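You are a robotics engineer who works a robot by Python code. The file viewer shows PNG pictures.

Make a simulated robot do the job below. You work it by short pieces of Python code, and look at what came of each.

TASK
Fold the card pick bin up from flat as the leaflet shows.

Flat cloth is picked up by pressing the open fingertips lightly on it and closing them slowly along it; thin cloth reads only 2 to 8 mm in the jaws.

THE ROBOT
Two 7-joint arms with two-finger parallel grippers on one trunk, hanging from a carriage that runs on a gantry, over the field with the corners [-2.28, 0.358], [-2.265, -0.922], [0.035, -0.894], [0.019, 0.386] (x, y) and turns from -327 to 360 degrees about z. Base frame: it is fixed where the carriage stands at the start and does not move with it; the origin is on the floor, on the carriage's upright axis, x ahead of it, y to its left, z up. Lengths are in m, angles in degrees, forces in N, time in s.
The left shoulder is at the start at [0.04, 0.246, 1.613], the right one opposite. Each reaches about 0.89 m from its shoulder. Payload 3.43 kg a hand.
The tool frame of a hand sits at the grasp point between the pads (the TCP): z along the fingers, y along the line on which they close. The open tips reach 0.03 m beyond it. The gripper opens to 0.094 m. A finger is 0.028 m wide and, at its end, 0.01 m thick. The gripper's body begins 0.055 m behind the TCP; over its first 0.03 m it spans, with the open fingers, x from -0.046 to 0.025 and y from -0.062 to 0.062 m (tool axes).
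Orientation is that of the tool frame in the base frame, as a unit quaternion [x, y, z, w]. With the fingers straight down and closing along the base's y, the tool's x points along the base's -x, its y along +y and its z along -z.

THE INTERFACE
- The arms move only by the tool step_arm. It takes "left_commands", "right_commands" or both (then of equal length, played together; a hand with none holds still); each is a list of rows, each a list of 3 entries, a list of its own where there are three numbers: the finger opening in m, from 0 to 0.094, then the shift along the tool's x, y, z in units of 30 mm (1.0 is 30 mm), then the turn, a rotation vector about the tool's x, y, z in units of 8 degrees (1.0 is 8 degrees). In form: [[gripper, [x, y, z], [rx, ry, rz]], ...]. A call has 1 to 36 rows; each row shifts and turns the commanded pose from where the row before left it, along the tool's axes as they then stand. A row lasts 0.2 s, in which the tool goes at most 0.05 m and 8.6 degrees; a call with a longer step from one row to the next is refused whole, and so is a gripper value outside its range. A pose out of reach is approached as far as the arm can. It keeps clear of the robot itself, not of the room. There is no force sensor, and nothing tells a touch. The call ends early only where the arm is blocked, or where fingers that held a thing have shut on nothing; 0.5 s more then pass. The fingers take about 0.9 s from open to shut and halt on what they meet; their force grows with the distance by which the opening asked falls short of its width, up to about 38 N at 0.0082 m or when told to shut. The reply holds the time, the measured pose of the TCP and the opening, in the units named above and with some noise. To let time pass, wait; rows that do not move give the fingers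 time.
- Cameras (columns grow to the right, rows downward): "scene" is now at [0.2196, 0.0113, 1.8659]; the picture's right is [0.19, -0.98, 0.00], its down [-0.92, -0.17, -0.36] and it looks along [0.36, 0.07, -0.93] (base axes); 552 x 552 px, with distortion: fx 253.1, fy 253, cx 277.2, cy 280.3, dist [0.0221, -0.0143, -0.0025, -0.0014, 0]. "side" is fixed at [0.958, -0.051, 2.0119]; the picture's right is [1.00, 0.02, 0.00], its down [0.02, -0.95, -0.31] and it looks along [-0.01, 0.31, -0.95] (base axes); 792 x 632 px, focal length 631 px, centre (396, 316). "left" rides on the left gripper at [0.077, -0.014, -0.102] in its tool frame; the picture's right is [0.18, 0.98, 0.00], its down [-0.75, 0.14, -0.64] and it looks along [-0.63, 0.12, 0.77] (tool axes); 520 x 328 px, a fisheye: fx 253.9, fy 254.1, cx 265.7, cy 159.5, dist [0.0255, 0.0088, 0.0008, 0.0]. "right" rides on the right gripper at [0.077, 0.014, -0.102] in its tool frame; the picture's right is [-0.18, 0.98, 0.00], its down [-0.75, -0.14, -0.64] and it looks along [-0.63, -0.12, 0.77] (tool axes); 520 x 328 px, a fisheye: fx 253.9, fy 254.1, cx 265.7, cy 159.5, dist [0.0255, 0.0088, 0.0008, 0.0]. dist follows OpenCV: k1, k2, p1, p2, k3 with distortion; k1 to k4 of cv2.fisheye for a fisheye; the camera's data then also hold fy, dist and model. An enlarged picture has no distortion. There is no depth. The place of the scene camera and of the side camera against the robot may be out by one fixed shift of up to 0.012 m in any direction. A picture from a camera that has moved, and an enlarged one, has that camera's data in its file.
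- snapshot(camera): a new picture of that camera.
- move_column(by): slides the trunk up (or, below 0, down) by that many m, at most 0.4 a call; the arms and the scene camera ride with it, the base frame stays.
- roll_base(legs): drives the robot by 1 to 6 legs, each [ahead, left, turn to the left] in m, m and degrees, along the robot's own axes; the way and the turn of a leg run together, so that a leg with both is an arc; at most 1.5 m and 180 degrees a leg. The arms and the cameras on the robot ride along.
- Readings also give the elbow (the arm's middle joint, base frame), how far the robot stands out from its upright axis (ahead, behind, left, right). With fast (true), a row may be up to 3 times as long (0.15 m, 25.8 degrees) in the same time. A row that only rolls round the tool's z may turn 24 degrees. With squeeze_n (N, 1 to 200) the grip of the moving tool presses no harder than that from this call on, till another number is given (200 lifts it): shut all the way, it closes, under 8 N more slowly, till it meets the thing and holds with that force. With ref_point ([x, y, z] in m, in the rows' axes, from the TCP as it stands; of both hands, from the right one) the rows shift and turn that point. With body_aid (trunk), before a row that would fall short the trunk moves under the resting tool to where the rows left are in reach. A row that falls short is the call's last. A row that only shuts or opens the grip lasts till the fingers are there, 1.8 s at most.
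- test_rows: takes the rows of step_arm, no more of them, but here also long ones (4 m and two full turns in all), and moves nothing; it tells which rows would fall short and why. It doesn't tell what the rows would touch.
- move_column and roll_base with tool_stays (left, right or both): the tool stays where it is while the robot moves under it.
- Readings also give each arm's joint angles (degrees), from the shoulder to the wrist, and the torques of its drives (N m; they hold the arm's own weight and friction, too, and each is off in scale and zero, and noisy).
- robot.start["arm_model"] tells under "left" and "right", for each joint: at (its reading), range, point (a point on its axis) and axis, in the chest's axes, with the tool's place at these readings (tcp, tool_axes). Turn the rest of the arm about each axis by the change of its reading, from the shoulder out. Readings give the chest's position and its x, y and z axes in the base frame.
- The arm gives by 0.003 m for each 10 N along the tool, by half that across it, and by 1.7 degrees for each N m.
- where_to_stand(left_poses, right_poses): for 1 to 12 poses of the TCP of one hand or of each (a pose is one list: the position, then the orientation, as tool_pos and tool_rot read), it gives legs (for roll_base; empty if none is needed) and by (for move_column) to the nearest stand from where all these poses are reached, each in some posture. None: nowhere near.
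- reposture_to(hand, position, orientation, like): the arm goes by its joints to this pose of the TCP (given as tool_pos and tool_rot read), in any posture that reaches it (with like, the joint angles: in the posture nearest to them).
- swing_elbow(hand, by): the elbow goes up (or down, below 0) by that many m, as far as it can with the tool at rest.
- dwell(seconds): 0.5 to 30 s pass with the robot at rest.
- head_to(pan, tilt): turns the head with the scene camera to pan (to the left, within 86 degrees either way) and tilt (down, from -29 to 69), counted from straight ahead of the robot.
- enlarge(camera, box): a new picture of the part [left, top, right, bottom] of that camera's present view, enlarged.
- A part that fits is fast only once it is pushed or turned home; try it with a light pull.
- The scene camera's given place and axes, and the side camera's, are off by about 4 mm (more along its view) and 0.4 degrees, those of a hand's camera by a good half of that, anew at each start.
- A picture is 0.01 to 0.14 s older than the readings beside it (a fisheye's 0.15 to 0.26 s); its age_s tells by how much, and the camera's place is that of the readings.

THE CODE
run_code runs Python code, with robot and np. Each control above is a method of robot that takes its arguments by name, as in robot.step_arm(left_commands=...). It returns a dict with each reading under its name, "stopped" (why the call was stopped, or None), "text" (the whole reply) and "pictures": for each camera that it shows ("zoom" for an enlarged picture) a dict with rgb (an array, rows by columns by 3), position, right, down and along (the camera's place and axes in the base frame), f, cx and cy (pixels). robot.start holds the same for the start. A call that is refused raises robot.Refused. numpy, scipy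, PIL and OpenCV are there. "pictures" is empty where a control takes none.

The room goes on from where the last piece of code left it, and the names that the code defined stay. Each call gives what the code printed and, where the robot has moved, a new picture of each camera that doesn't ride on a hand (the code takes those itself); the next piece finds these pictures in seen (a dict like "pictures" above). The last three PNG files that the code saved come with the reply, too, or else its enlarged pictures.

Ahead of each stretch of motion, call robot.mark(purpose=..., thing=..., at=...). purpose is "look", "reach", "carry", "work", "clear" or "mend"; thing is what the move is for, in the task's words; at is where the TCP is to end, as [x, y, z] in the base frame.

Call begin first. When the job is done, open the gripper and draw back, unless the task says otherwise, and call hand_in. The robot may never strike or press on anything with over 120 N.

Request:
begin()

```text
The code runs in /workdir/runs/start0.
time: 0.0
left_tool_pos: [0.5007, 0.3871, 1.1335]
left_tool_rot: [0.0, 1.0, -0.001, 0.0]
left_gripper_width: 0.0937
left_joint angles: [14.9, 4.3, 17.0, 84.0, -2.0, -99.5, -15.6]
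left_joint torques: [9.19, 4.32, 0.43, 10.61, -0.14, 0.12, 0.03]
left_elbow: [0.155, 0.2822, 1.2949]
right_tool_pos: [0.5167, -0.0736, 1.1869]
right_tool_rot: [0.0, 1.0, 0.0, 0.0]
right_gripper_width: 0.094
right_joint angles: [20.2, -6.5, -20.1, 84.6, 3.9, -105.8, 17.3]
right_joint torques: [16.65, -4.99, 0.81, 7.94, 0.04, 0.04, 0.09]
right_elbow: [0.185, -0.1978, 1.3093]
trunk travel left (down, up): [-0.766, 0.015]
robot x, y, heading: [-0.0, -0.0001, 0.1]
stands out: [0.566, 0.094, 0.449, 0.31]
chest position: [-0.0002, -0.0009, 1.6129]
chest axes: [[1.0, 0.0, 0.0], [0.0, 1.0, 0.0], [0.0, 0.0, 1.0]]
head pan, tilt: [10.7, 68.8]
at 0 s; pictures: scene, side
```

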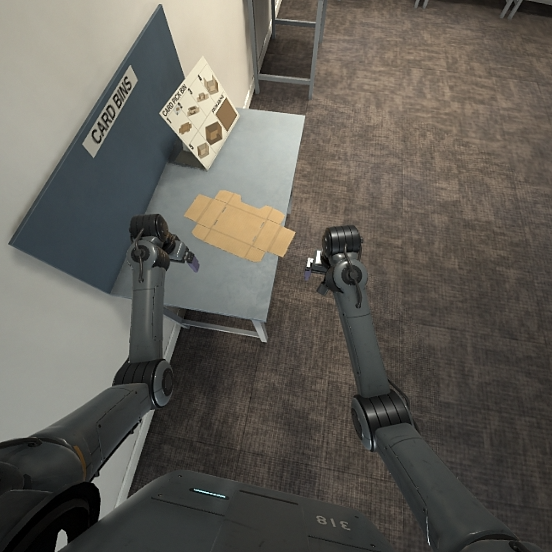

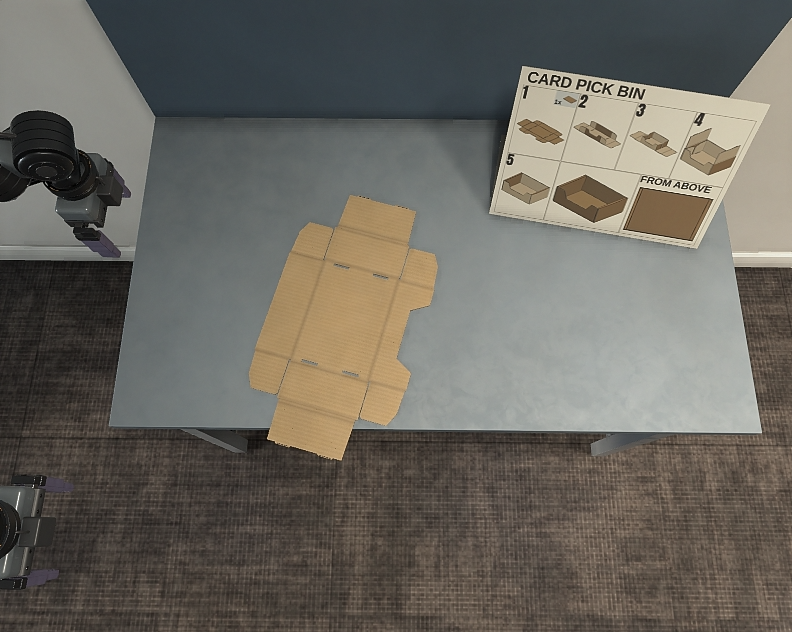

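```python
from PIL import Image
def sv(p,n):
    Image.fromarray(p['rgb']).save(n)
r=robot.enlarge(camera="side",box=[480,55,780,255]); print(r['text']); sv(r['pictures']['zoom'],'leaf.png')
r=robot.enlarge(camera="side",box=[200,180,490,470]); print(r['text']); sv(r['pictures']['zoom'],'blank.png')
print(robot.start.keys())
print(robot.start['arm_model'])
```

```text
2.64 times; it has an f, cx and cy of its own
2.18 times; it has an f, cx and cy of its own
dict_keys(['stopped', 'text', 'time', 'left_tool_pos', 'left_tool_rot', 'left_gripper_width', 'left_joint angles', 'left_joint torques', 'left_elbow', 'right_tool_pos', 'right_tool_rot', 'right_gripper_width', 'right_joint angles', 'right_joint torques', 'right_elbow', 'trunk travel left (down, up)', 'robot x, y, heading', 'stands out', 'chest position', 'chest axes', 'head pan, tilt', 'pictures', 'arm_model'])
{'left': {'at': [14.91, 4.32, 17.01, 84.01, -1.98, -99.52, -15.58], 'range': [[-66.0, 170.0], [-23.0, 147.0], [-147.0, 147.0], [2.0, 144.0], [-84.0, 84.0], [-115.0, 115.0], [-172.0, 172.0]], 'point': [[0.04, 0.1732, 0.0], [0.04, 0.2462, 0.0], [0.0661, 0.2538, -0.0979], [0.1557, 0.2808, -0.3181], [0.4267, 0.3666, -0.3021], [0.501, 0.3873, -0.2892], [0.501, 0.3873, -0.3442]], 'axis': [[0.0, -1.0, 0.0], [0.9663, 0.0, 0.2573], [-0.2566, -0.0753, 0.9636], [0.3013, -0.9535, 0.0057], [-0.1594, -0.0444, 0.9862], [0.2685, -0.9633, 0.0], [-0.0001, 0.0, 1.0]], 'slides': [False, False, False, False, False, False, False], 'tcp': [0.501, 0.3873, -0.4792], 'tool_axes': [[-1.0, 0.0, -0.0001], [0.0, 1.0, 0.0], [0.0001, 0.0, -1.0]]}, 'right': {'at': [20.25, -6.53, -20.05, 84.56, 3.9, -105.79, 17.27], 'range': [[-66.0, 170.0], [-23.0, 147.0], [-147.0, 147.0], [2.0, 144.0], [-84.0, 84.0], [-115.0, 115.0], [-172.0, 172.0]], 'point':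 [[0.04, -0.1732, 0.0], [0.04, -0.2462, 0.0], [0.0749, -0.2346, -0.0947], [0.1836, -0.197, -0.3045], [0.4455, -0.0955, -0.2577], [0.5173, -0.0731, -0.2364], [0.5173, -0.0731, -0.2914]], 'axis': [[0.0, -1.0, 0.0], [-0.9382, 0.0, -0.346], [0.3438, 0.1136, -0.9321], [0.3587, -0.9333, 0.0185], [0.2599, 0.0808, -0.9622], [0.2969, -0.9549, 0.0], [0.0001, 0.0, -1.0]], 'slides': [False, False, False, False, False, False, False], 'tcp': [0.5173, -0.0731, -0.4264], 'tool_axes': [[-1.0, -0.0001, -0.0001], [-0.0001, 1.0, 0.0], [0.0001, 0.0, -1.0]]}}
at 0 s; pictures: leaf.png, blank.png
```

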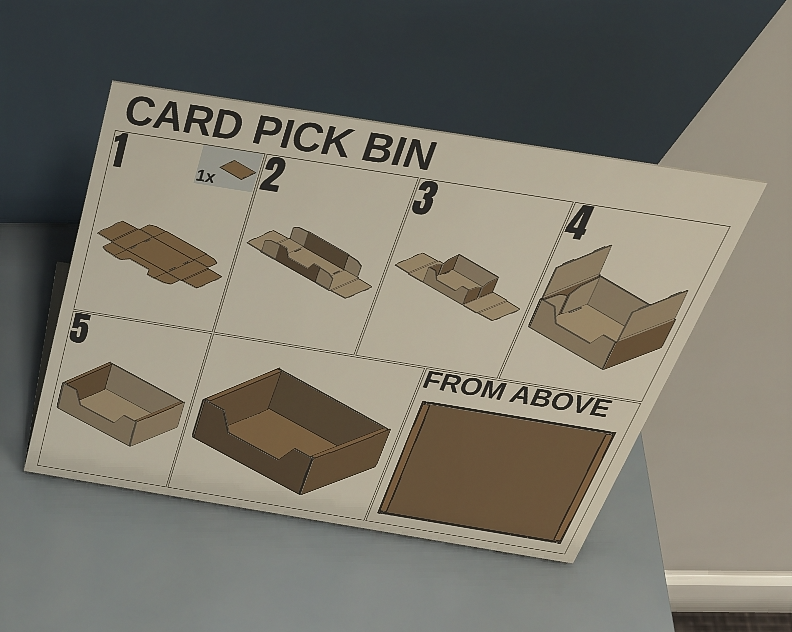

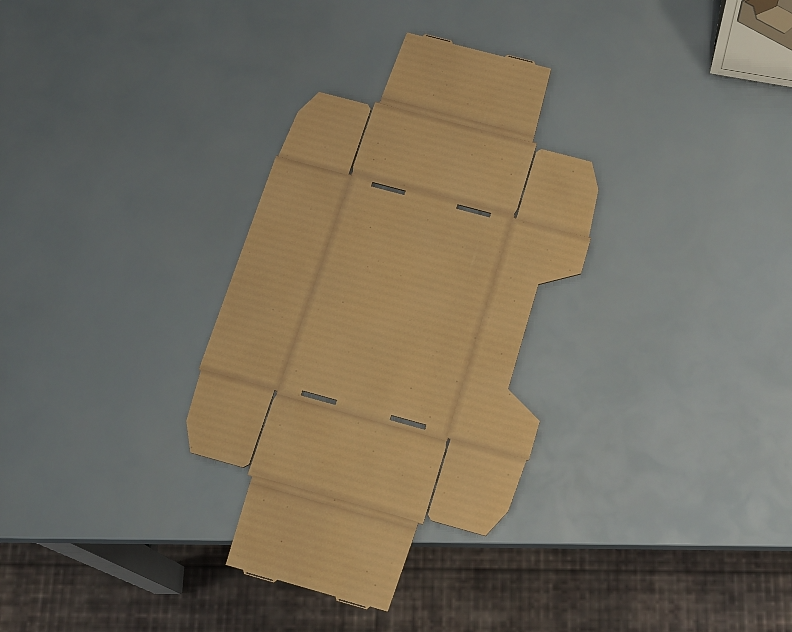

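```python
for n,b in (('a',[510,95,630,175]),('b',[625,105,745,190]),('c',[495,155,635,235])):
    r=robot.enlarge(camera="side",box=b); sv(r['pictures']['zoom'],n+'.png')
```

```text
at 0 s; pictures: a.png, b.png, c.png
```

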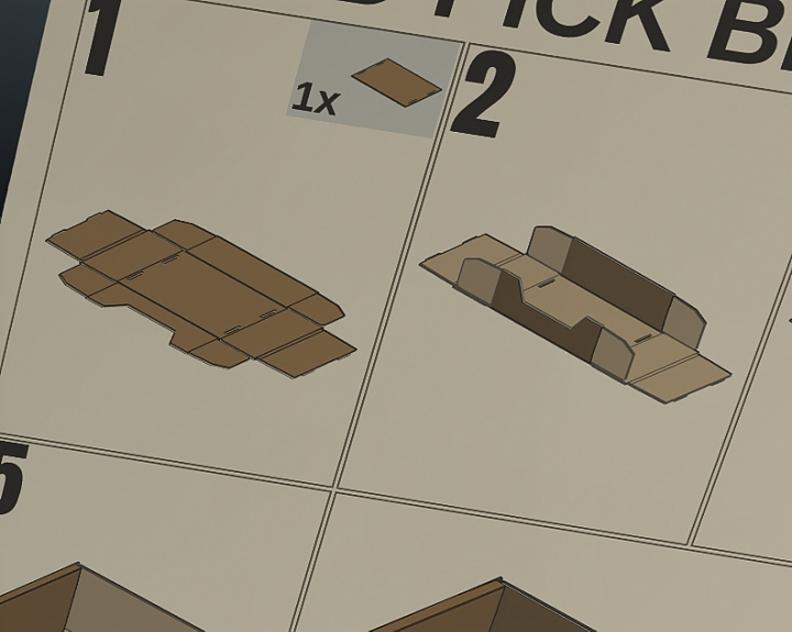

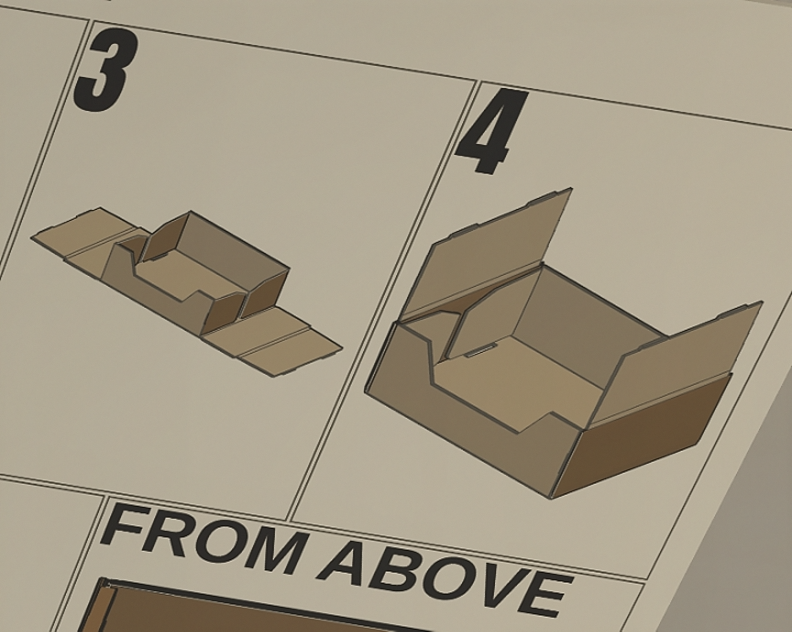

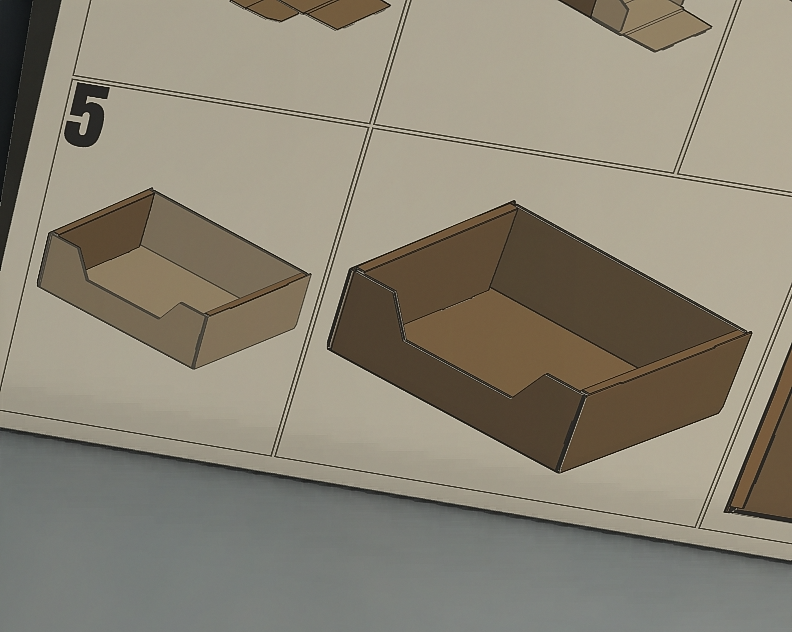

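```python
import cv2
from scipy.spatial.transform import Rotation as Rot
P=robot.start['pictures']
for k in P: print(k,{a:b for a,b in P[k].items() if a!='rgb'})
r=robot.enlarge(camera="scene",box=[175,165,305,285]); zs=r['pictures']['zoom']; sv(zs,'a.png'); print({a:b for a,b in zs.items() if a!='rgb'}, zs['rgb'].shape)
r=robot.enlarge(camera="side",box=[200,180,490,470]); zd=r['pictures']['zoom']; sv(zd,'b.png'); print({a:b for a,b in zd.items() if a!='rgb'})
r=robot.snapshot(camera="left"); pl=r['pictures']['left']; sv(pl,'c.png'); print({a:b for a,b in pl.items() if a!='rgb'})
```

```text
scene {'position': array([0.2196, 0.0113, 1.8659]), 'right': array([ 0.1865, -0.9825,  0.    ]), 'down': array([-0.9157, -0.1738, -0.3624]), 'along': array([ 0.356 ,  0.0676, -0.932 ]), 'f': 253.1, 'cx': 277.2, 'cy': 280.3, 'fy': 253.0, 'dist': array([ 0.0221, -0.0143, -0.0025, -0.0014,  0.    ]), 'model': 'radial', 'age_s': 0.048}
right {'position': array([ 0.44  , -0.0592,  1.2889]), 'right': array([1.837e-01, 9.829e-01, 3.000e-04]), 'down': array([ 0.7531, -0.141 ,  0.6427]), 'along': array([ 0.6318, -0.1178, -0.7662]), 'f': 253.9, 'cx': 265.7, 'cy': 159.5, 'fy': 254.1, 'dist': array([0.0255, 0.0088, 0.0008, 0.    ]), 'model': 'fisheye', 'age_s': 0.177}
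left {'position': array([0.4251, 0.3727, 1.2361]), 'right': array([-0.185 ,  0.9827, -0.0016]), 'down': array([0.7529, 0.1428, 0.6425]), 'along': array([ 0.6316,  0.1177, -0.7663]), 'f': 253.9, 'cx': 265.7, 'cy': 159.5, 'fy': 254.1, 'dist': array([0.0255, 0.0088, 0.0008, 0.    ]), 'model': 'fisheye', 'age_s': 0.184}
side {'position': array([ 0.958 , -0.051 ,  2.0119]), 'right': array([0.9998, 0.0201, 0.    ]), 'down': array([ 0.0191, -0.9506, -0.3097]), 'along': array([-0.0062,  0.3096, -0.9508]), 'f': 630.8, 'cx': 396.0, 'cy': 316.0, 'age_s': 0.09}
{'position': array([0.2196, 0.0113, 1.8659]), 'right': array([ 0.1865, -0.9825,  0.    ]), 'down': array([-0.9157, -0.1738, -0.3624]), 'along': array([ 0.356 ,  0.0676, -0.932 ]), 'f': 1079.0, 'cx': 433.4, 'cy': 509.8, 'age_s': 0.048} (552, 552, 3)
{'position': array([ 0.958 , -0.051 ,  2.0119]), 'right': array([0.9998, 0.0201, 0.    ]), 'down': array([ 0.0191, -0.9506, -0.3097]), 'along': array([-0.0062,  0.3096, -0.9508]), 'f': 1374.6, 'cx': 507.1, 'cy': 296.4, 'age_s': 0.09}
{'position': array([0.4251, 0.3727, 1.2361]), 'right': array([-0.185 ,  0.9827, -0.0016]), 'down': array([0.7529, 0.1428, 0.6425]), 'along': array([ 0.6316,  0.1177, -0.7663]), 'f': 253.9, 'cx': 265.7, 'cy': 159.5, 'fy': 254.1, 'dist': array([0.0255, 0.0088, 0.0008, 0.    ]), 'model': 'fisheye', 'age_s': 0.184}
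at 0 s; pictures: a.png, b.png, c.png
```

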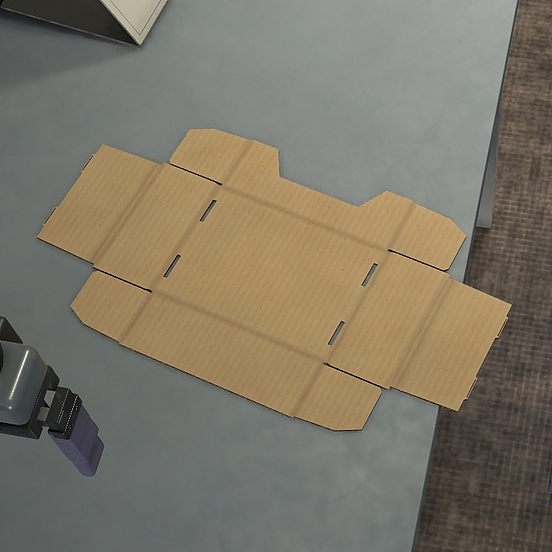

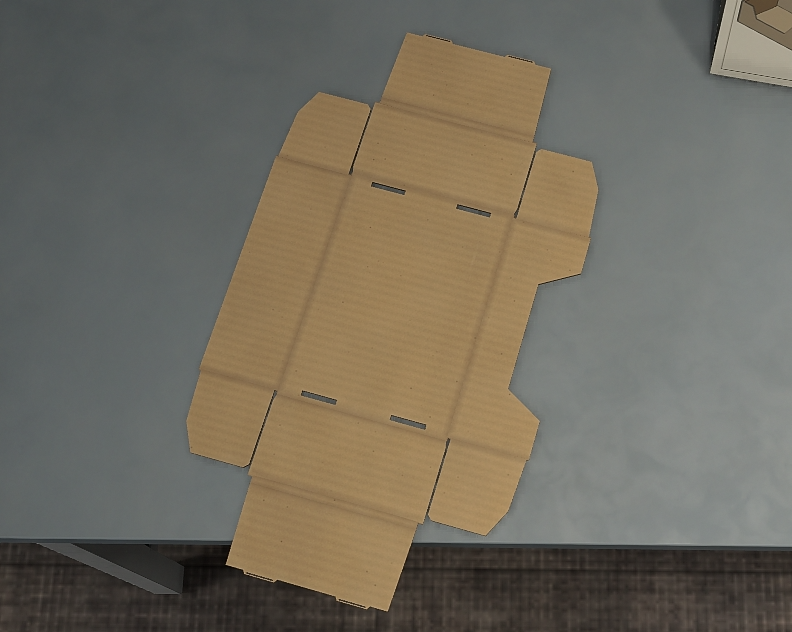

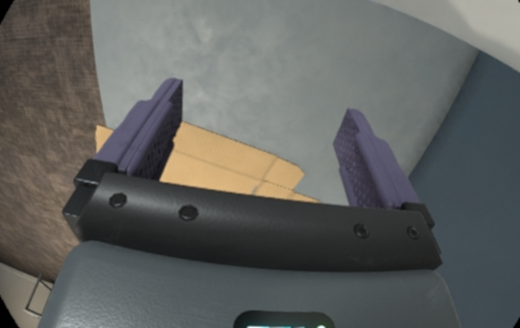

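```python
def ray(p,u,v):
    fx=p['f']; fy=p.get('fy',fx)
    if p.get('model')=='fisheye':
        K=np.array([[fx,0,p['cx']],[0,fy,p['cy']],[0,0,1.]])
        x,y=cv2.fisheye.undistortPoints(np.array([[[u,v]]],float),K,np.array(p['dist'],float))[0,0]
    elif p.get('model')=='radial':
        K=np.array([[fx,0,p['cx']],[0,fy,p['cy']],[0,0,1.]])
        x,y=cv2.undistortPoints(np.array([[[u,v]]],float),K,np.array(p['dist'],float))[0,0]
    else:
        x=(u-p['cx'])/fx; y=(v-p['cy'])/fy
    d=x*np.array(p['right'])+y*np.array(p['down'])+np.array(p['along'])
    return np.array(p['position']),d/np.linalg.norm(d)
def proj(p,X):
    X=np.atleast_2d(X).astype(float)-p['position']
    c=np.stack([X@p['right'],X@p['down'],X@p['along']],1)
    fx=p['f']; fy=p.get('fy',fx); K=np.array([[fx,0,p['cx']],[0,fy,p['cy']],[0,0,1.]])
    if p.get('model')=='fisheye':
        return cv2.fisheye.projectPoints(c[None],np.zeros(3),np.zeros(3),K,np.array(p['dist'],float))[0][0]
    if p.get('model')=='radial':
        return cv2.projectPoints(c,np.zeros(3),np.zeros(3),K,np.array(p['dist'],float))[0][:,0]
    return np.stack([fx*c[:,0]/c[:,2]+p['cx'],fy*c[:,1]/c[:,2]+p['cy']],1)
def tri(*obs):
    A=np.zeros((3,3));b=np.zeros(3);rs=[]
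    for p,u,v in obs:
        o,d=ray(p,u,v);M=np.eye(3)-np.outer(d,d);A+=M;b+=M@o;rs.append((o,M))
    X=np.linalg.solve(A,b)
    return X,[round(float(np.linalg.norm(M@(X-o))),4) for o,M in rs]
def onz(p,u,v,z):
    o,d=ray(p,u,v); return o+d*(z-o[2])/d[2]
np.set_printoptions(precision=4,suppress=True,linewidth=150)
pairs={'slot_back_far':((172,266),(388.5,188.5)),'slot_front_far':((208,210.5),(473.5,211)),'slot_back_near':((336.5,333),(319,398)),'slot_front_near':((369.5,274.5),(408,422)),
'c1':((37.5,237),(407.5,33)),'c2':((103.5,144),(551,69)),'c3':((511.5,304),(388,611)),'c4':((458.5,411),(226,565)),'n1':((279,176),(538.5,284)),'n2':((358,206),(509,388))}
for k,(a,b) in pairs.items(): print(k,*tri((zs,*a),(zd,*b)))
```

```text
slot_back_far [0.84   0.4268 0.8481] [0.0024, 0.0024]
slot_front_far [0.9183 0.4061 0.8494] [0.0022, 0.0022]
slot_back_near [0.7891 0.2284 0.851 ] [0.0026, 0.0026]
slot_front_near [0.8673 0.2084 0.8523] [0.0026, 0.0026]
c1 [0.8505 0.5874 0.8457] [0.0027, 0.0027]
c2 [0.9872 0.5512 0.8478] [0.0024, 0.0024]
c3 [0.8576 0.0486 0.8547] [0.0026, 0.0026]
c4 [0.7207 0.0829 0.8528] [0.0033, 0.0033]
n1 [0.9781 0.3373 0.8513] [0.0017, 0.0017]
n2 [0.9537 0.2401 0.8526] [0.0027, 0.0027]
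at 0 s; pictures: none, as the robot has not moved
```

```python
Z=0.851
pts={k:onz(zd,*b,Z) for k,(a,b) in pairs.items()}
C=np.mean([pts[k] for k in pts if k.startswith('slot')],0)
v=(pts['c1']+pts['c2']-pts['c3']-pts['c4']); v/=np.linalg.norm(v); u=np.array([v[1],-v[0],0])
print(C,u,v,np.degrees(np.arctan2(u[1],u[0])))
def rect(p,C,u,v,ur,vr,s=3000):
    U,V=np.meshgrid(np.arange(ur[0],ur[1],1/s),np.arange(vr[1],vr[0],-1/s))
    X=C+U.reshape(-1,1)*u+V.reshape(-1,1)*v
    q=proj(p,X).astype(np.float32).reshape(U.shape+(2,))
    return cv2.remap(p['rgb'],q[...,0],q[...,1],cv2.INTER_CUBIC)
def grid(im,ur,vr,s,step=0.01):
    im=im.copy()
    for a in np.arange(np.ceil(ur[0]/step),ur[1]/step):
        x=int(round((a*step-ur[0])*s)); 
        cv2.line(im,(x,0),(x,8),(255,255,0),1)
        if a%2==0: cv2.putText(im,str(int(round(a*step*1000))),(x-12,20),0,0.35,(255,255,0),1)
    for a in np.arange(np.ceil(vr[0]/step),vr[1]/step):
        y=int(round((vr[1]-a*step)*s)); cv2.line(im,(0,y),(8,y),(255,255,0),1)
        if a%2==0: cv2.putText(im,str(int(round(a*step*1000))),(10,y+4),0,0.35,(255,255,0),1)
    return im
z1=robot.enlarge(camera="side",box=[275,185,455,329])['pictures']['zoom']
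z2=robot.enlarge(camera="side",box=[240,325,420,469])['pictures']['zoom']
Image.fromarray(grid(rect(z1,C,u,v,(-.16,.16),(0,.28)),(-.16,.16),(0,.28),3000)).save('a.png')
Image.fromarray(grid(rect(z2,C,u,v,(-.16,.16),(-.28,0)),(-.16,.16),(-.28,0),3000)).save('b.png')
S=P['side']
for q in [(110,425),(760,431),(156,117),(489,213),(697,247)]: print(q,onz(S,*q,0.848))
```

```text
[0.8538 0.3196 0.851 ] [ 0.9679 -0.2512  0.    ] [0.2512 0.9679 0.    ] -14.549035473208347
(110, 425) [0.4293 0.1069 0.848 ]
(760, 431) [1.6215 0.1199 0.848 ]
(156, 117) [0.4223 0.7701 0.848 ]
(489, 213) [1.1365 0.5538 0.848 ]
(697, 247) [1.5531 0.4862 0.848 ]
at 0 s; pictures: a.png, b.png
```

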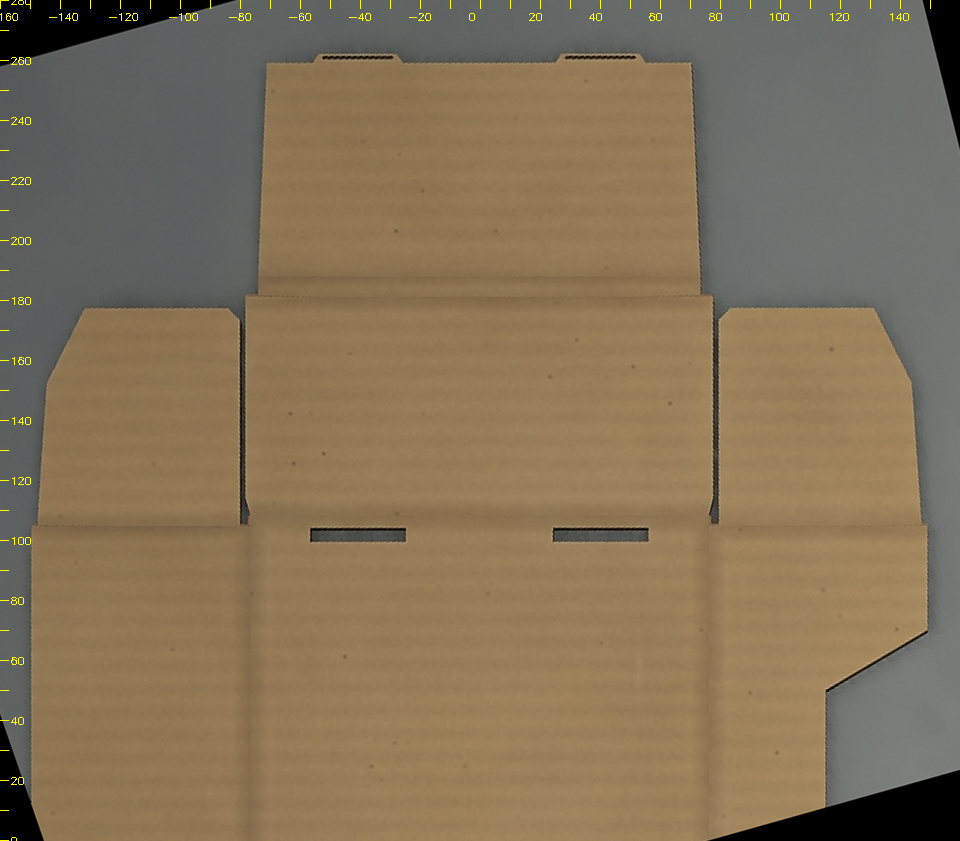

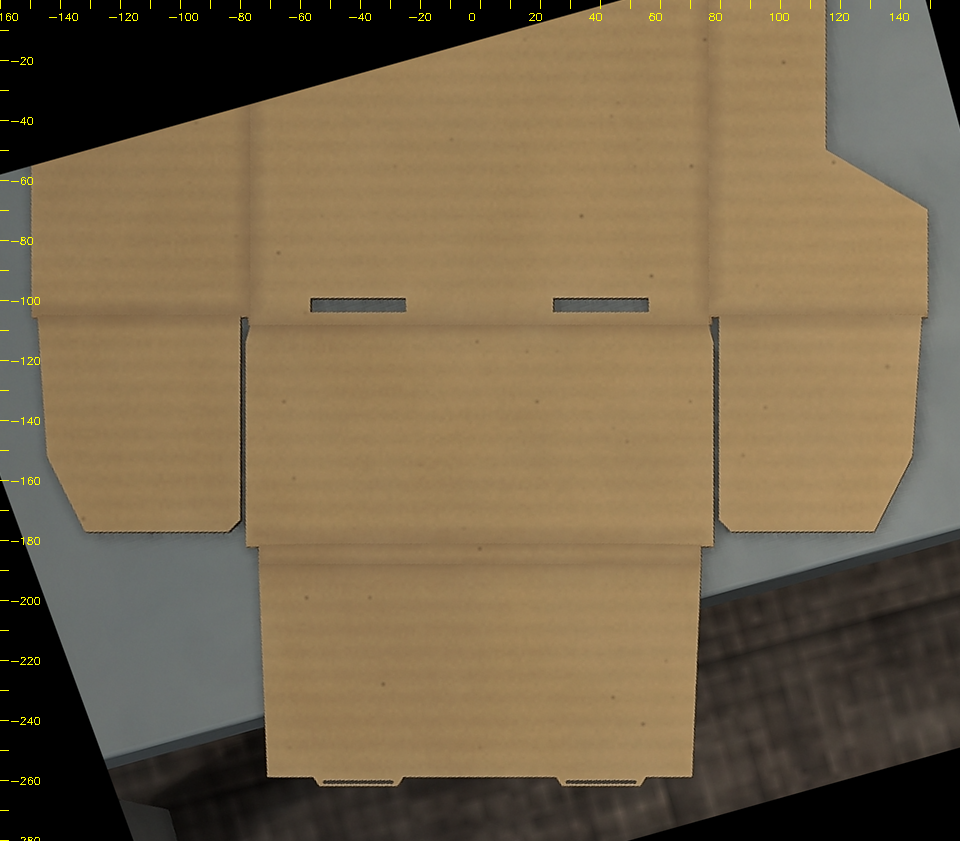

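```python
g1=robot.enlarge(camera="side",box=[0,100,200,270])['pictures']['zoom']; sv(g1,'a.png')
g2=robot.enlarge(camera="side",box=[0,465,150,600])['pictures']['zoom']; sv(g2,'b.png')
g3=robot.enlarge(camera="scene",box=[120,200,210,290])['pictures']['zoom']
g4=robot.enlarge(camera="scene",box=[290,215,380,305])['pictures']['zoom']
Image.fromarray(np.hstack([g3['rgb'],g4['rgb']])).save('c.png')
```

```text
at 0 s; pictures: a.png, b.png, c.png
```

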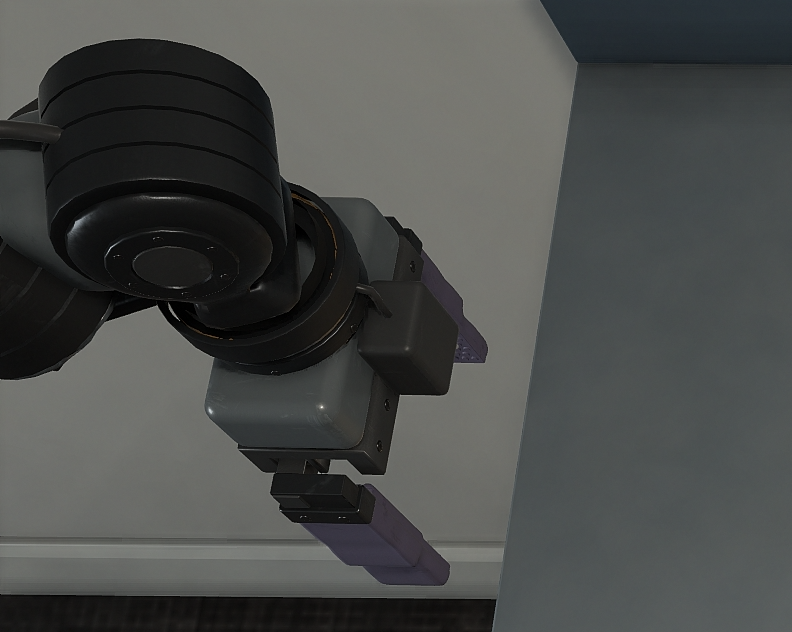

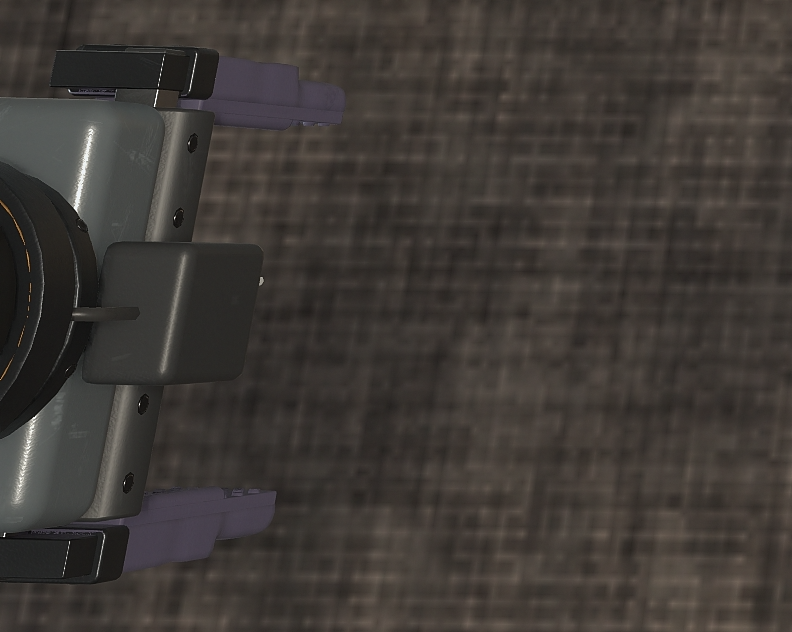

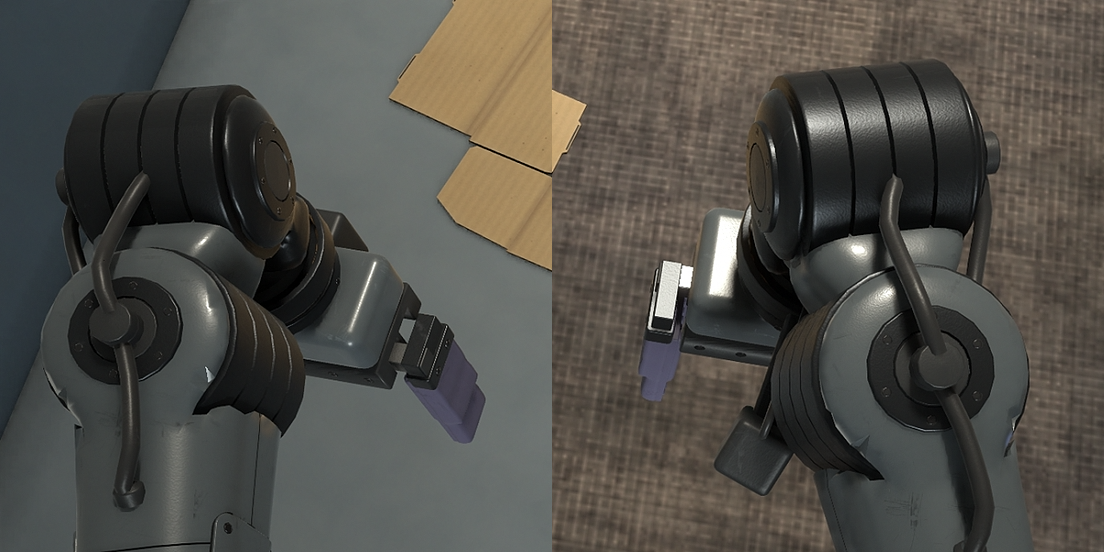

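```python
ST=dict(robot.start)
def pose(h,st=None):
    st=st or ST
    return np.array(st[h+'_tool_pos'],float),Rot.from_quat(st[h+'_tool_rot']).as_matrix()
def handboxes(h,g):
    B=[]
    for s in (1,-1):
        for (t,z0,z1,w) in ((.010,0.0,.03,.014),(.015,-.045,0.0,.014),(.015,-.07,-.045,.016)):
            y=sorted([s*g/2,s*(g/2+t)]); B.append(((-w,w),tuple(y),(z0,z1)))
    B.append(((-.025,.025),(-.05,.05),(-.105,-.055)))
    B.append(((-.046,-.025),(-.016,.016),(-.105,-.068)))
    cy=-.014 if h=='left' else .014
    B.append(((.062,.1),(cy-.018,cy+.018),(-.13,-.09)))
    B.append(((-.038,.038),(-.038,.038),(-.145,-.105)))
    B.append(((-.045,.045),(-.045,.045),(-.235,-.145)))
    return B
import itertools
def drawbox(im,p,pos,R,b,col=(0,255,0)):
    c=np.array(list(itertools.product(*b)))@R.T+pos
    q=proj(p,c)
    for i in range(8):
        for j in range(i):
            if bin(i^j).count('1')==1: cv2.line(im,tuple(np.round(q[i]).astype(int).tolist()),tuple(np.round(q[j]).astype(int).tolist()),col,1,cv2.LINE_AA)
def overlay(p,n=9):
    im=p['rgb'].copy()
    for h in ('left','right'):
        pos,R=pose(h)
        for b in handboxes(h,ST[h+'_gripper_width'])[:n]: drawbox(im,p,pos,R,b)
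    return im
Image.fromarray(overlay(g1)).save('a.png');Image.fromarray(overlay(g2)).save('b.png')
Image.fromarray(np.hstack([overlay(g3),overlay(g4)])).save('c.png')
```

```text
at 0 s; pictures: a.png, b.png, c.png
```

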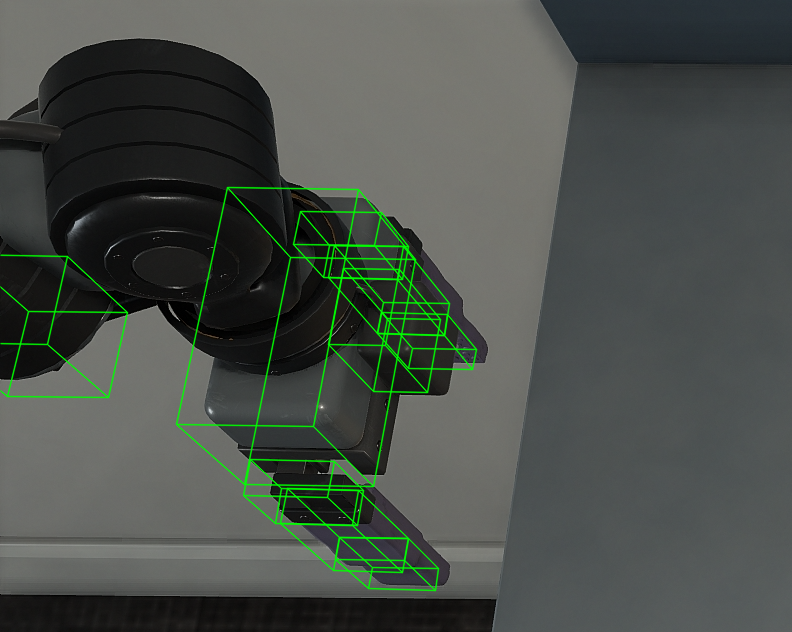

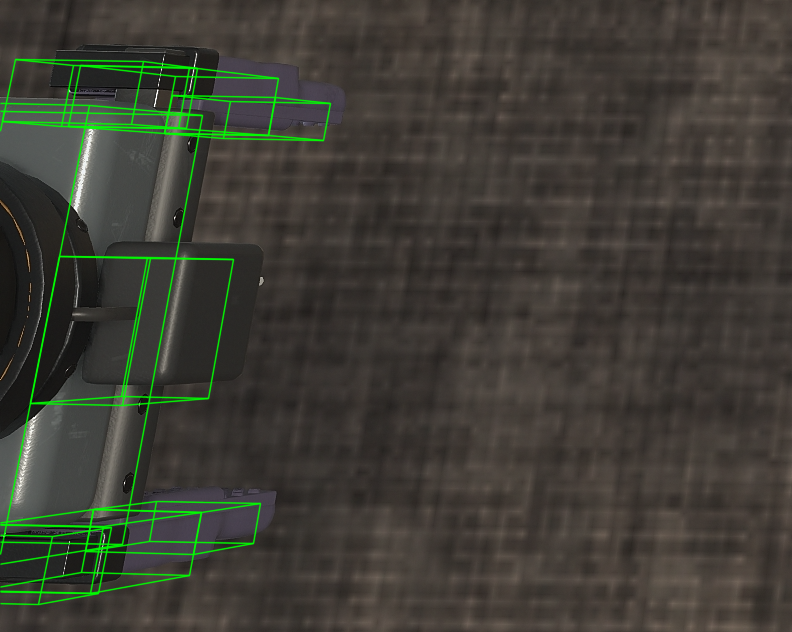

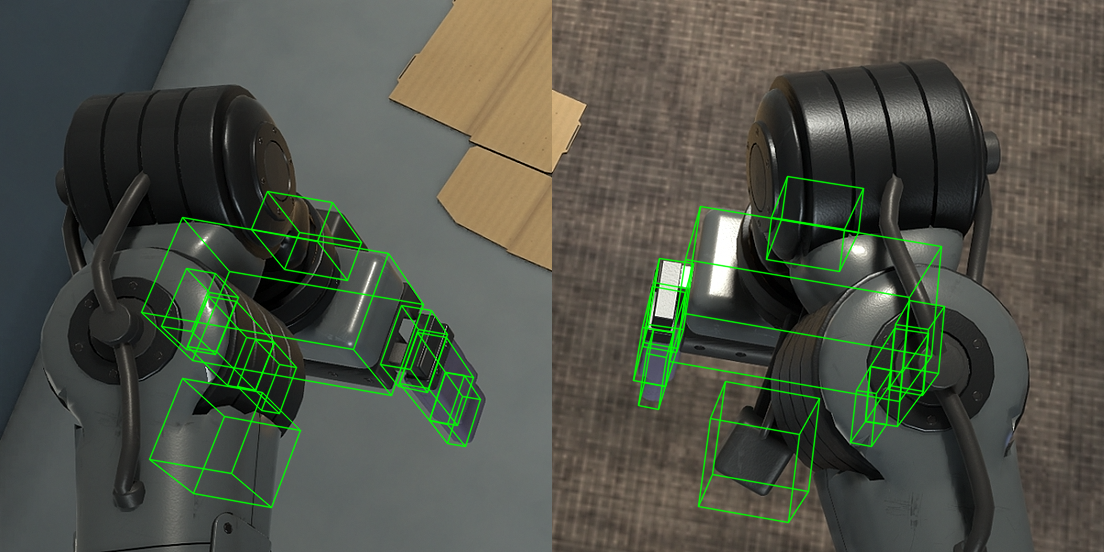

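```python
AM=robot.start['arm_model']
def rotm(a,t):
    a=np.asarray(a,float);a=a/np.linalg.norm(a);K=np.array([[0,-a[2],a[1]],[a[2],0,-a[0]],[-a[1],a[0],0]])
    return np.eye(3)+np.sin(t)*K+(1-np.cos(t))*K@K
def Rd(a,deg): return rotm(a,np.radians(deg))
_A={h:dict(at=np.array(AM[h]['at']),P=np.array(AM[h]['point']),A=np.array([a/np.linalg.norm(a) for a in np.array(AM[h]['axis'])]),rg=np.array(AM[h]['range']),tcp=np.array(AM[h]['tcp']),T=np.array(AM[h]['tool_axes']).T) for h in AM}
for h in _A:
    _A[h]['K']=np.array([[[0,-a[2],a[1]],[a[2],0,-a[0]],[-a[1],a[0],0]] for a in _A[h]['A']])
def fkb(h,Q):
    m=_A[h];N=len(Q);R=np.tile(np.eye(3),(N,1,1));t=np.zeros((N,3));Ps=[];As=[]
    D=np.radians(Q-m['at'])
    for i in range(7):
        p=R@m['P'][i]+t;Ps.append(p);As.append(R@m['A'][i]);K=m['K'][i]
        Ri=np.eye(3)+np.sin(D[:,i])[:,None,None]*K+(1-np.cos(D[:,i]))[:,None,None]*(K@K)
        R=R@Ri;t=p-R@m['P'][i]
    return R@m['tcp']+t,R@m['T'],np.stack(Ps,1),np.stack(As,1)
def ikb(h,Pt,Rt,Q0,it=60):
    m=_A[h];Q=Q0.copy();lo,hi=m['rg'][:,0],m['rg'][:,1]
    for k in range(it):
        p,R,Ps,As=fkb(h,Q)
        e=np.concatenate([Pt-p,0.25*Rot.from_matrix(Rt@R.transpose(0,2,1)).as_rotvec()],1)
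        J=np.concatenate([np.cross(As,p[:,None]-Ps),0.25*As],2).transpose(0,2,1)
        Ji=J.transpose(0,2,1)@np.linalg.inv(J@J.transpose(0,2,1)+2e-4*np.eye(6))
        g=(np.exp(-(Q-lo)/15)-np.exp(-(hi-Q)/15))*0.5*(k<it-8)
        d=(Ji@e[...,None])[...,0]+g-(Ji@J@g[...,None])[...,0]
        d=np.degrees(d);d*=np.minimum(1,20/np.abs(d).max(1).clip(1e-9))[:,None]
        Q=np.clip(Q+d,lo,hi)
    return Q,np.linalg.norm(e,axis=1),np.minimum(Q-lo,hi-Q)
EX,EY,EZ=np.eye(3)
def Rzy(z,y):
    z=np.array(z,float);z/=np.linalg.norm(z);y=np.array(y,float);y=y-z*(y@z);y/=np.linalg.norm(y);return np.stack([np.cross(y,z),y,z],1)
def foldpose(H,out,th,r,s=1):
    d=np.cos(np.radians(th))*out+np.sin(np.radians(th))*EZ; n=-np.sin(np.radians(th))*out+np.cos(np.radians(th))*EZ
    return H+r*d,Rzy(-d,s*n)
def margins(h,poses,stands,ns=4):
    # ignores roll limit
    Pt=[];Rt=[]
    for (x,y,hd,z) in stands:
        Rb=Rd(EZ,hd)
        for p,R in poses: Pt.append(Rb.T@(p-[x,y,z]));Rt.append(Rb.T@R)
    Pt=np.array(Pt);Rt=np.array(Rt);best=np.full(len(Pt),-99.)
    old=_A[h]['rg'][6].copy();_A[h]['rg'][6]=[-900,900]
    for q0 in ([15,10,0,80,0,-60,0],[30,60,-50,70,0,-30,0],[30,30,40,70,0,0,0])[:ns]:
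        Q,e,mg=ikb(h,Pt,Rt,np.tile(np.array(q0,float),(len(Pt),1)),40)
        best=np.maximum(best,np.where(e<0.002,mg.min(1),-e*100))
    _A[h]['rg'][6]=old
    return best.reshape(len(stands),len(poses))
import time
Lp=[foldpose(np.array([.45,.27,.85]),-EX,t,.07) for t in (0,45,90,125)]+[foldpose(np.array([.55,.27,.85]),EY,90,.07),foldpose(np.array([.42,.12,.85]),EY,90,.07)]
Rp=[foldpose(np.array([.55,.115,.85]),-EY,t,.045) for t in (0,45,90,125)]+[foldpose(np.array([.71,.27,.85]),EY,90,.07),foldpose(C-v*.108,-v,0,.15)]
stands=[(0.02,y,hd,z) for y in (-.1,0,.1,.2,.3) for hd in (0,15,30,45,60) for z in (1.2,1.27,1.34,1.41)]
t=time.time();ml=margins('left',Lp,stands);mr=margins('right',Rp,stands);print(time.time()-t)
sc=np.minimum(ml.min(1),mr[:,:5].min(1))
for i in np.argsort(-sc)[:15]: print(stands[i],ml[i].round(0),mr[i].round(0))
```

```text
0.741344690322876
(0.02, 0.2, 15, 1.34) [30. 34. 21. -3.  9.  3.] [42. 36.  9. -2. 14. -8.]
(0.02, 0.3, 0, 1.34) [16. 25. 21. -3. 17.  0.] [ -1.  34.  11.   3.  -2. -14.]
(0.02, 0.2, 15, 1.41) [22. 39. 19. -3.  7.  2.] [ -1.  36.  19.   7.  -2. -12.]
(0.02, 0.3, 0, 1.27) [20. 17. 23. -1. 18.  0.] [ 32.  34.   1.  -4.   6. -10.]
(0.02, 0, 30, 1.34) [48. 35. 21. -2.  4. 13.] [52. 38. 10. -1. -4. -4.]
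(0.02, 0.2, 0, 1.27) [33. 15. 23.  7. 22. 16.] [46. 35.  2. -3. -4. -9.]
(0.02, 0.1, 15, 1.34) [41. 27. 22.  3. 20. 15.] [49. 36. 11. -0. -4. -8.]
(0.02, 0.2, 0, 1.34) [29. 24. 23.  1. 22. 16.] [ 23.  34.  13.   4.  -6. -12.]
(0.02, 0.3, 0, 1.41) [ 7. 31. 14.  1. 14.  1.] [ -6.  33.  21.  18.  -4. -17.]
(0.02, 0, 30, 1.41) [41. 46. 20. -5.  5. 13.] [37. 38. 20. 12. -6. -9.]
(0.02, 0.1, 15, 1.41) [35. 39. 22.  5. 19. 15.] [  8.  34.  19.  13.  -7. -12.]
(0.02, -0.1, 30, 1.2) [36. 25. 20. -1. 13. 24.] [53. 34. -2. -6. -7. 31.]
(0.02, 0, 30, 1.27) [45. 26. 22. -0.  8. 13.] [52. 37.  0. -7. -2. -0.]
(0.02, 0.2, 0, 1.41) [22. 33. 23. 10. 22. 16.] [ -4.  30.  17.  13.  -8. -16.]
(0.02, -0.1, 30, 1.27) [49. 31. 21. -1. 11. 23.] [52. 34.  6.  2. -8. -2.]
at 0 s; pictures: none, as the robot has not moved
```

```python
def foldpose(H,out,th,r,s=1,be=0,a=0):
    # r: radius of the finger TIP; a: along hinge (axis hx = EZ x out); be: lean of tool z toward hx
    hx=np.cross(EZ,out);c,sn=np.cos(np.radians(th)),np.sin(np.radians(th))
    d=c*out+sn*EZ; n=-sn*out+c*EZ
    z=-d*np.cos(np.radians(be))+hx*np.sin(np.radians(be))
    return H+r*d+a*hx-0.03*z,Rzy(z,s*n)
A=np.array
Rp=[foldpose(C-v*.108,-v,0,.122,be=10),foldpose(A([.63-.108,.195,.85]),-EX,0,.122,be=10)]+[foldpose(A([.63,.118,.85]),-EY,t,.02,be=35,a=.02) for t in (0,45,90,135)]+[foldpose(A([.60,.25,.85]),EX,90,.02,be=35,a=.02)]+[foldpose(A([x,y,.85]),EX,90,.04) for x,y in((.6,.1),(.45,.1))]+[foldpose(A([.52,.14,.85]),-EY,t,.12,be=20) for t in (0,90)]
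Lp=[foldpose(A([.45,.25,.85]),-EX,t,.045,be=25) for t in (0,45,90,130)]+[foldpose(A([x,y,.85]),EX,90,.04) for x,y in((.6,.4),(.45,.4))]
stands=[(0.02,y,hd,z) for y in (-.1,-.05,0,.05,.1,.15,.2,.25) for hd in (-10,0,10,20,30) for z in (1.15,1.2,1.25,1.3,1.35,1.4)]
ml=margins('left',Lp,stands);mr=margins('right',Rp,stands)
for nm,sc in (('all',np.minimum(ml.min(1),mr.min(1))),('first',mr[:,:7].min(1)),('rest',np.minimum(ml.min(1),mr[:,2:].min(1)))):
    print(nm)
    for i in np.argsort(-sc)[:8]: print(stands[i],ml[i].round(0),mr[i].round(0))
```

```text
all
(0.02, 0.15, 20, 1.3) [48. 27. 32.  2.  9.  0.] [-2.  5. 54. 45. 37.  9. 34. 20. 20. 49.  1.]
(0.02, 0.1, 20, 1.3) [47. 26. 32.  2. 12.  0.] [-2. -1. 50. 46. 36.  9. 33. 21. 21. 52.  1.]
(0.02, 0.2, 20, 1.3) [49. 28. 32. -3.  6.  0.] [-2. 11. 57. 43. 39.  9. 35. 20. 18. 47.  1.]
(0.02, 0.1, 0, 1.2) [20.  1. 27. 16.  4. -0.] [-3.  3. 42. 42. 23. 12. 21. 18. 24. 51. -4.]
(0.02, 0.1, 20, 1.25) [37. 20. 32. -4. 10. -4.] [29.  1. 53. 40. 27.  4. 34. 20. 21. 47. -4.]
(0.02, 0.25, 20, 1.25) [43. 25. 27. -1.  2. -4.] [10. 19. 57. 39. 32.  6. 33. 16. 13. 38. -4.]
(0.02, 0.05, 0, 1.2) [21.  2. 24. 11.  9.  3.] [-3. -4. 38. 40. 19. -0. 11.  1. 21. 51. -3.]
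(0.02, 0.2, 20, 1.25) [40. 23. 33. -0.  6. -4.] [25. 13. 60. 38. 30.  4. 34. 18. 17. 40. -4.]
first
(0.02, 0.25, 20, 1.25) [43. 25. 27. -1.  2. -4.] [10. 19. 57. 39. 32.  6. 33. 16. 13. 38. -4.]
(0.02, 0.2, 30, 1.3) [44. 35. 20. -7. -5.  3.] [17.  9. 48. 39. 33.  6. 35. 17. 15. 34.  1.]
(0.02, 0.2, 20, 1.25) [40. 23. 33. -0.  6. -4.] [25. 13. 60. 38. 30.  4. 34. 18. 17. 40. -4.]
(0.02, 0.2, 10, 1.2) [ 27.  11.  33.  14.  -2. -10.] [19. 16. 55. 40. 25.  4. 34. 19. 19. 49. -8.]
(0.02, 0.15, 30, 1.3) [50. 34. 26. -7. -0.  3.] [25.  4. 52. 38. 36.  5. 35. 18. 17. 36. -0.]
(0.02, 0.25, 30, 1.25) [ 41.  32.  14. -15. -10.  -2.] [36. 16. 44. 33. 25.  4. 32. 11.  7. 24. -5.]
(0.02, 0.15, 10, 1.2) [ 25.   9.  32.  11.  -2. -10.] [23. 10. 53. 41. 24.  4. 34. 19. 22. 46. -7.]
(0.02, 0.15, 20, 1.25) [38. 21. 33. -2.  9. -4.] [29.  7. 56. 38. 29.  3. 34. 19. 19. 43. -4.]
rest
(0.02, 0.15, 10, 1.4) [47. 36. 33.  9. 16. 13.] [-10.  -5.  27.  49.  41.  19.  33.  19.  23.  47.  18.]
(0.02, 0.2, 10, 1.35) [47. 30. 33.  7. 14.  5.] [-8.  9. 47. 53. 46. 21. 34. 22. 22. 52. 11.]
(0.02, 0.2, 10, 1.4) [42. 38. 32.  4. 14. 13.] [-10.   3.  26.  53.  46.  28.  35.  21.  23.  43.  19.]
(0.02, 0.25, 0, 1.35) [42. 28. 33. 16. 13.  4.] [-11.  17.  31.  47.  42.  28.  34.  21.  22.  45.  13.]
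(0.02, 0.15, 10, 1.35) [52. 28. 32.  4. 17.  5.] [-8.  1. 45. 52. 42. 22. 33. 21. 22. 52. 11.]
(0.02, 0.2, 0, 1.35) [46. 24. 32. 16. 12.  4.] [-10.  10.  34.  48.  38.  20.  28.  19.  23.  50.  13.]
(0.02, 0.15, 0, 1.35) [47. 22. 32. 15. 12.  4.] [-10.   1.  34.  43.  33.  10.  19.  13.  23.  51.  13.]
(0.02, 0.25, 10, 1.35) [41. 33. 32.  2. 11.  6.] [-8. 15. 44. 52. 50. 22. 35. 22. 21. 48. 12.]
at 0 s; pictures: none, as the robot has not moved
```

```python
from scipy.spatial.transform import Slerp
from scipy.interpolate import PchipInterpolator
def torows(h,path,start=None):
    p,R=start or pose(h);rows=[]
    for (q,S,g) in path:
        rows.append([float(np.clip(g,0,.094)),(R.T@(q-p)/.03).tolist(),(np.degrees(Rot.from_matrix(R.T@S).as_rotvec())/8).tolist()]);p,R=q,S
    return rows
def ang(R,S): return np.degrees(Rot.from_matrix(R.T@S).magnitude())
def via(wps,dl=.035,da=7.,n=None):
    # smooth path through waypoints (pos,R,g); the first is the start
    t=[0]
    for a,b in zip(wps,wps[1:]): t.append(t[-1]+max(np.linalg.norm(a[0]-b[0])/(b[3] if len(b)>3 else dl),ang(a[1],b[1])/da,.7))
    t=np.array(t);n=n or int(np.ceil(t[-1]));s=np.linspace(0,t[-1],n+1)[1:].clip(0,t[-1])
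    Pp=PchipInterpolator(t,np.array([w[0] for w in wps]))(s);Rr=Slerp(t,Rot.from_matrix([w[1] for w in wps]))(s).as_matrix();G=np.interp(s,t,[w[2] for w in wps])
    return list(zip(Pp,Rr,G))
GC={'left':.094,'right':.094}
def cur(h): return (*pose(h),GC[h])
def mk(L,R_):
    if L and R_:
        n=max(len(L),len(R_));L=L+[L[-1]]*(n-len(L));R_=R_+[R_[-1]]*(n-len(R_))
    kw={}
    if L: kw['left_commands']=torows('left',L)
    if R_: kw['right_commands']=torows('right',R_)
    return kw
def test(L=None,R_=None):
    kw=mk(L,R_);print('rows',[len(x) for x in kw.values()],robot.test_rows(**kw)['text'])
def upd(r,show=True):
    ST.update({k:x for k,x in r.items() if k!='pictures'})
    if r.get('stopped'): print('STOPPED',r['stopped'])
    if show:
        print('t',ST['time'],'base',ST['robot x, y, heading'],'chest',ST['chest position'])
        for h in('left','right'): print(h,ST[h+'_tool_pos'],'g',ST[h+'_gripper_width'],'q',ST[h+'_joint angles'],'tq',ST[h+'_joint torques'],'el',ST[h+'_elbow'])
def go(L=None,R_=None,show=True,**k):
    r=robot.step_arm(**mk(L,R_),**k);upd(r,show)
    for h,pa in(('left',L),('right',R_)):
        if pa:
            GC[h]=pa[-1][2];p,R=pose(h);print(' err',h,((p-pa[-1][0])*1000).round(1),'mm',np.degrees(Rot.from_matrix(R@pa[-1][1].T).as_rotvec()).round(1))
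    return r
stand=(0.02,0.2,12,1.22)
def rel(pR,stand):
    Rb=Rd(EZ,stand[2]);return Rb.T@(pR[0]-[stand[0],stand[1],stand[3]])+A([0,0,1.613]),Rb.T@pR[1]
def iktrack(h,poses,stand,q0):
    Rb=Rd(EZ,stand[2]);Q=A([q0],float)
    for w in poses:
        Q,e,mg=ikb(h,(Rb.T@(w[0]-[stand[0],stand[1],stand[3]]))[None],(Rb.T@w[1])[None],Q);print(Q[0].round(0),e.round(4))
for s in(1,-1):
    print(s)
    pp=[foldpose(C-v*.108,-v,0,.20,s=s,be=10,a=-.005),foldpose(C-v*.108,-v,0,.122,s=s,be=10,a=.01),foldpose(A([.63-.108,.195,.85]),-EX,0,.122,s=s,be=10)]+[foldpose(A([.63,.118,.85]),-EY,t,.03,s=s,be=20,a=-.065) for t in (0,45,90,130)]+[foldpose(A([.60,.25,.85]),EX,90,.03,s=s,be=20,a=-.065)]
    print(pp[0][1][:,0]);iktrack('right',pp,stand,ST['right_joint angles'])
    pp=[foldpose(A([.45,.25,.85]),-EX,0,.13,s=s,be=25,a=-.17)]+[foldpose(A([.45,.25,.85]),-EX,t,.04,s=s,be=25,a=-.05) for t in (0,45,90,125)]
    print(pp[0][0],pp[0][1][:,0]);iktrack('left',pp,stand,ST['left_joint angles'])
```

```text
1
[-0.9096  0.4155  0.    ]
[ 61.   9. 108.  27.  10. -94. -41.] [0.]
[ 60.   8. 109.  17.   0. -82. -33.] [0.0086]
[  82.  -23.  147.  122.   81. -115. -152.] [0.2711]
[  65.  -23.  120.   91.   -9. -115.  -39.] [0.0851]
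[  17.  -20.   22.  111.   59. -115.  -54.] [0.]
[  16.   12.  -22.  115.   17. -109.   18.] [0.]
[  40.   17.  -57.   95.    2. -115.   43.] [0.0653]
[  28.  -10.   -1.   92.   25. -115.  -95.] [0.0089]
[0.2928 0.4327 0.85  ] [ 0.4226  0.9063 -0.    ]
[-32.  54. -35. 122.  24.  19. -66.] [0.]
[ -8.  37. -56. 115.  25.   4. -74.] [0.]
[ 26.  44. -55. 131. -35. -49.   2.] [0.]
[  96.   29. -108.  104.  -51.   12.   66.] [0.]
[  98.    2. -130.   62.  -53.   67.   63.] [0.]
-1
[ 0.9096 -0.4155  0.    ]
[ 49.  36. -66.  28.  -1.  68. -34.] [0.]
[ 57.  18. -70.   4.  -0.  72. -33.] [0.0085]
[-42. -23.  15. 102. -43.  41. 172.] [0.3288]
[ 34.   4.  66.  63. -84. -57. 172.] [0.4388]
[  17.  -20.   22.  111.   60. -115.  125.] [0.]
[  32.   27.  -50.  111.   68. -115.  172.] [0.0137]
[  75.   13. -113.   87.   68. -115.  172.] [0.1961]
[  28.  -10.   -2.   92.   26. -115.   85.] [0.0093]
[0.2928 0.4327 0.85  ] [-0.4226 -0.9063  0.    ]
[  71.  -23.  147.  127.    2. -115.  -74.] [0.2087]
[  87.  -23.  147.  130.   20. -115.  -92.] [0.3203]
[118. -23. 147. 144. -35. -94. -16.] [0.4667]
[  15.  -16.  -17.  107.   26. -115.   77.] [0.0584]
[  37.  -22.   -1.   70.   16. -115.   91.] [0.1434]
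at 0 s; pictures: none, as the robot has not moved
```

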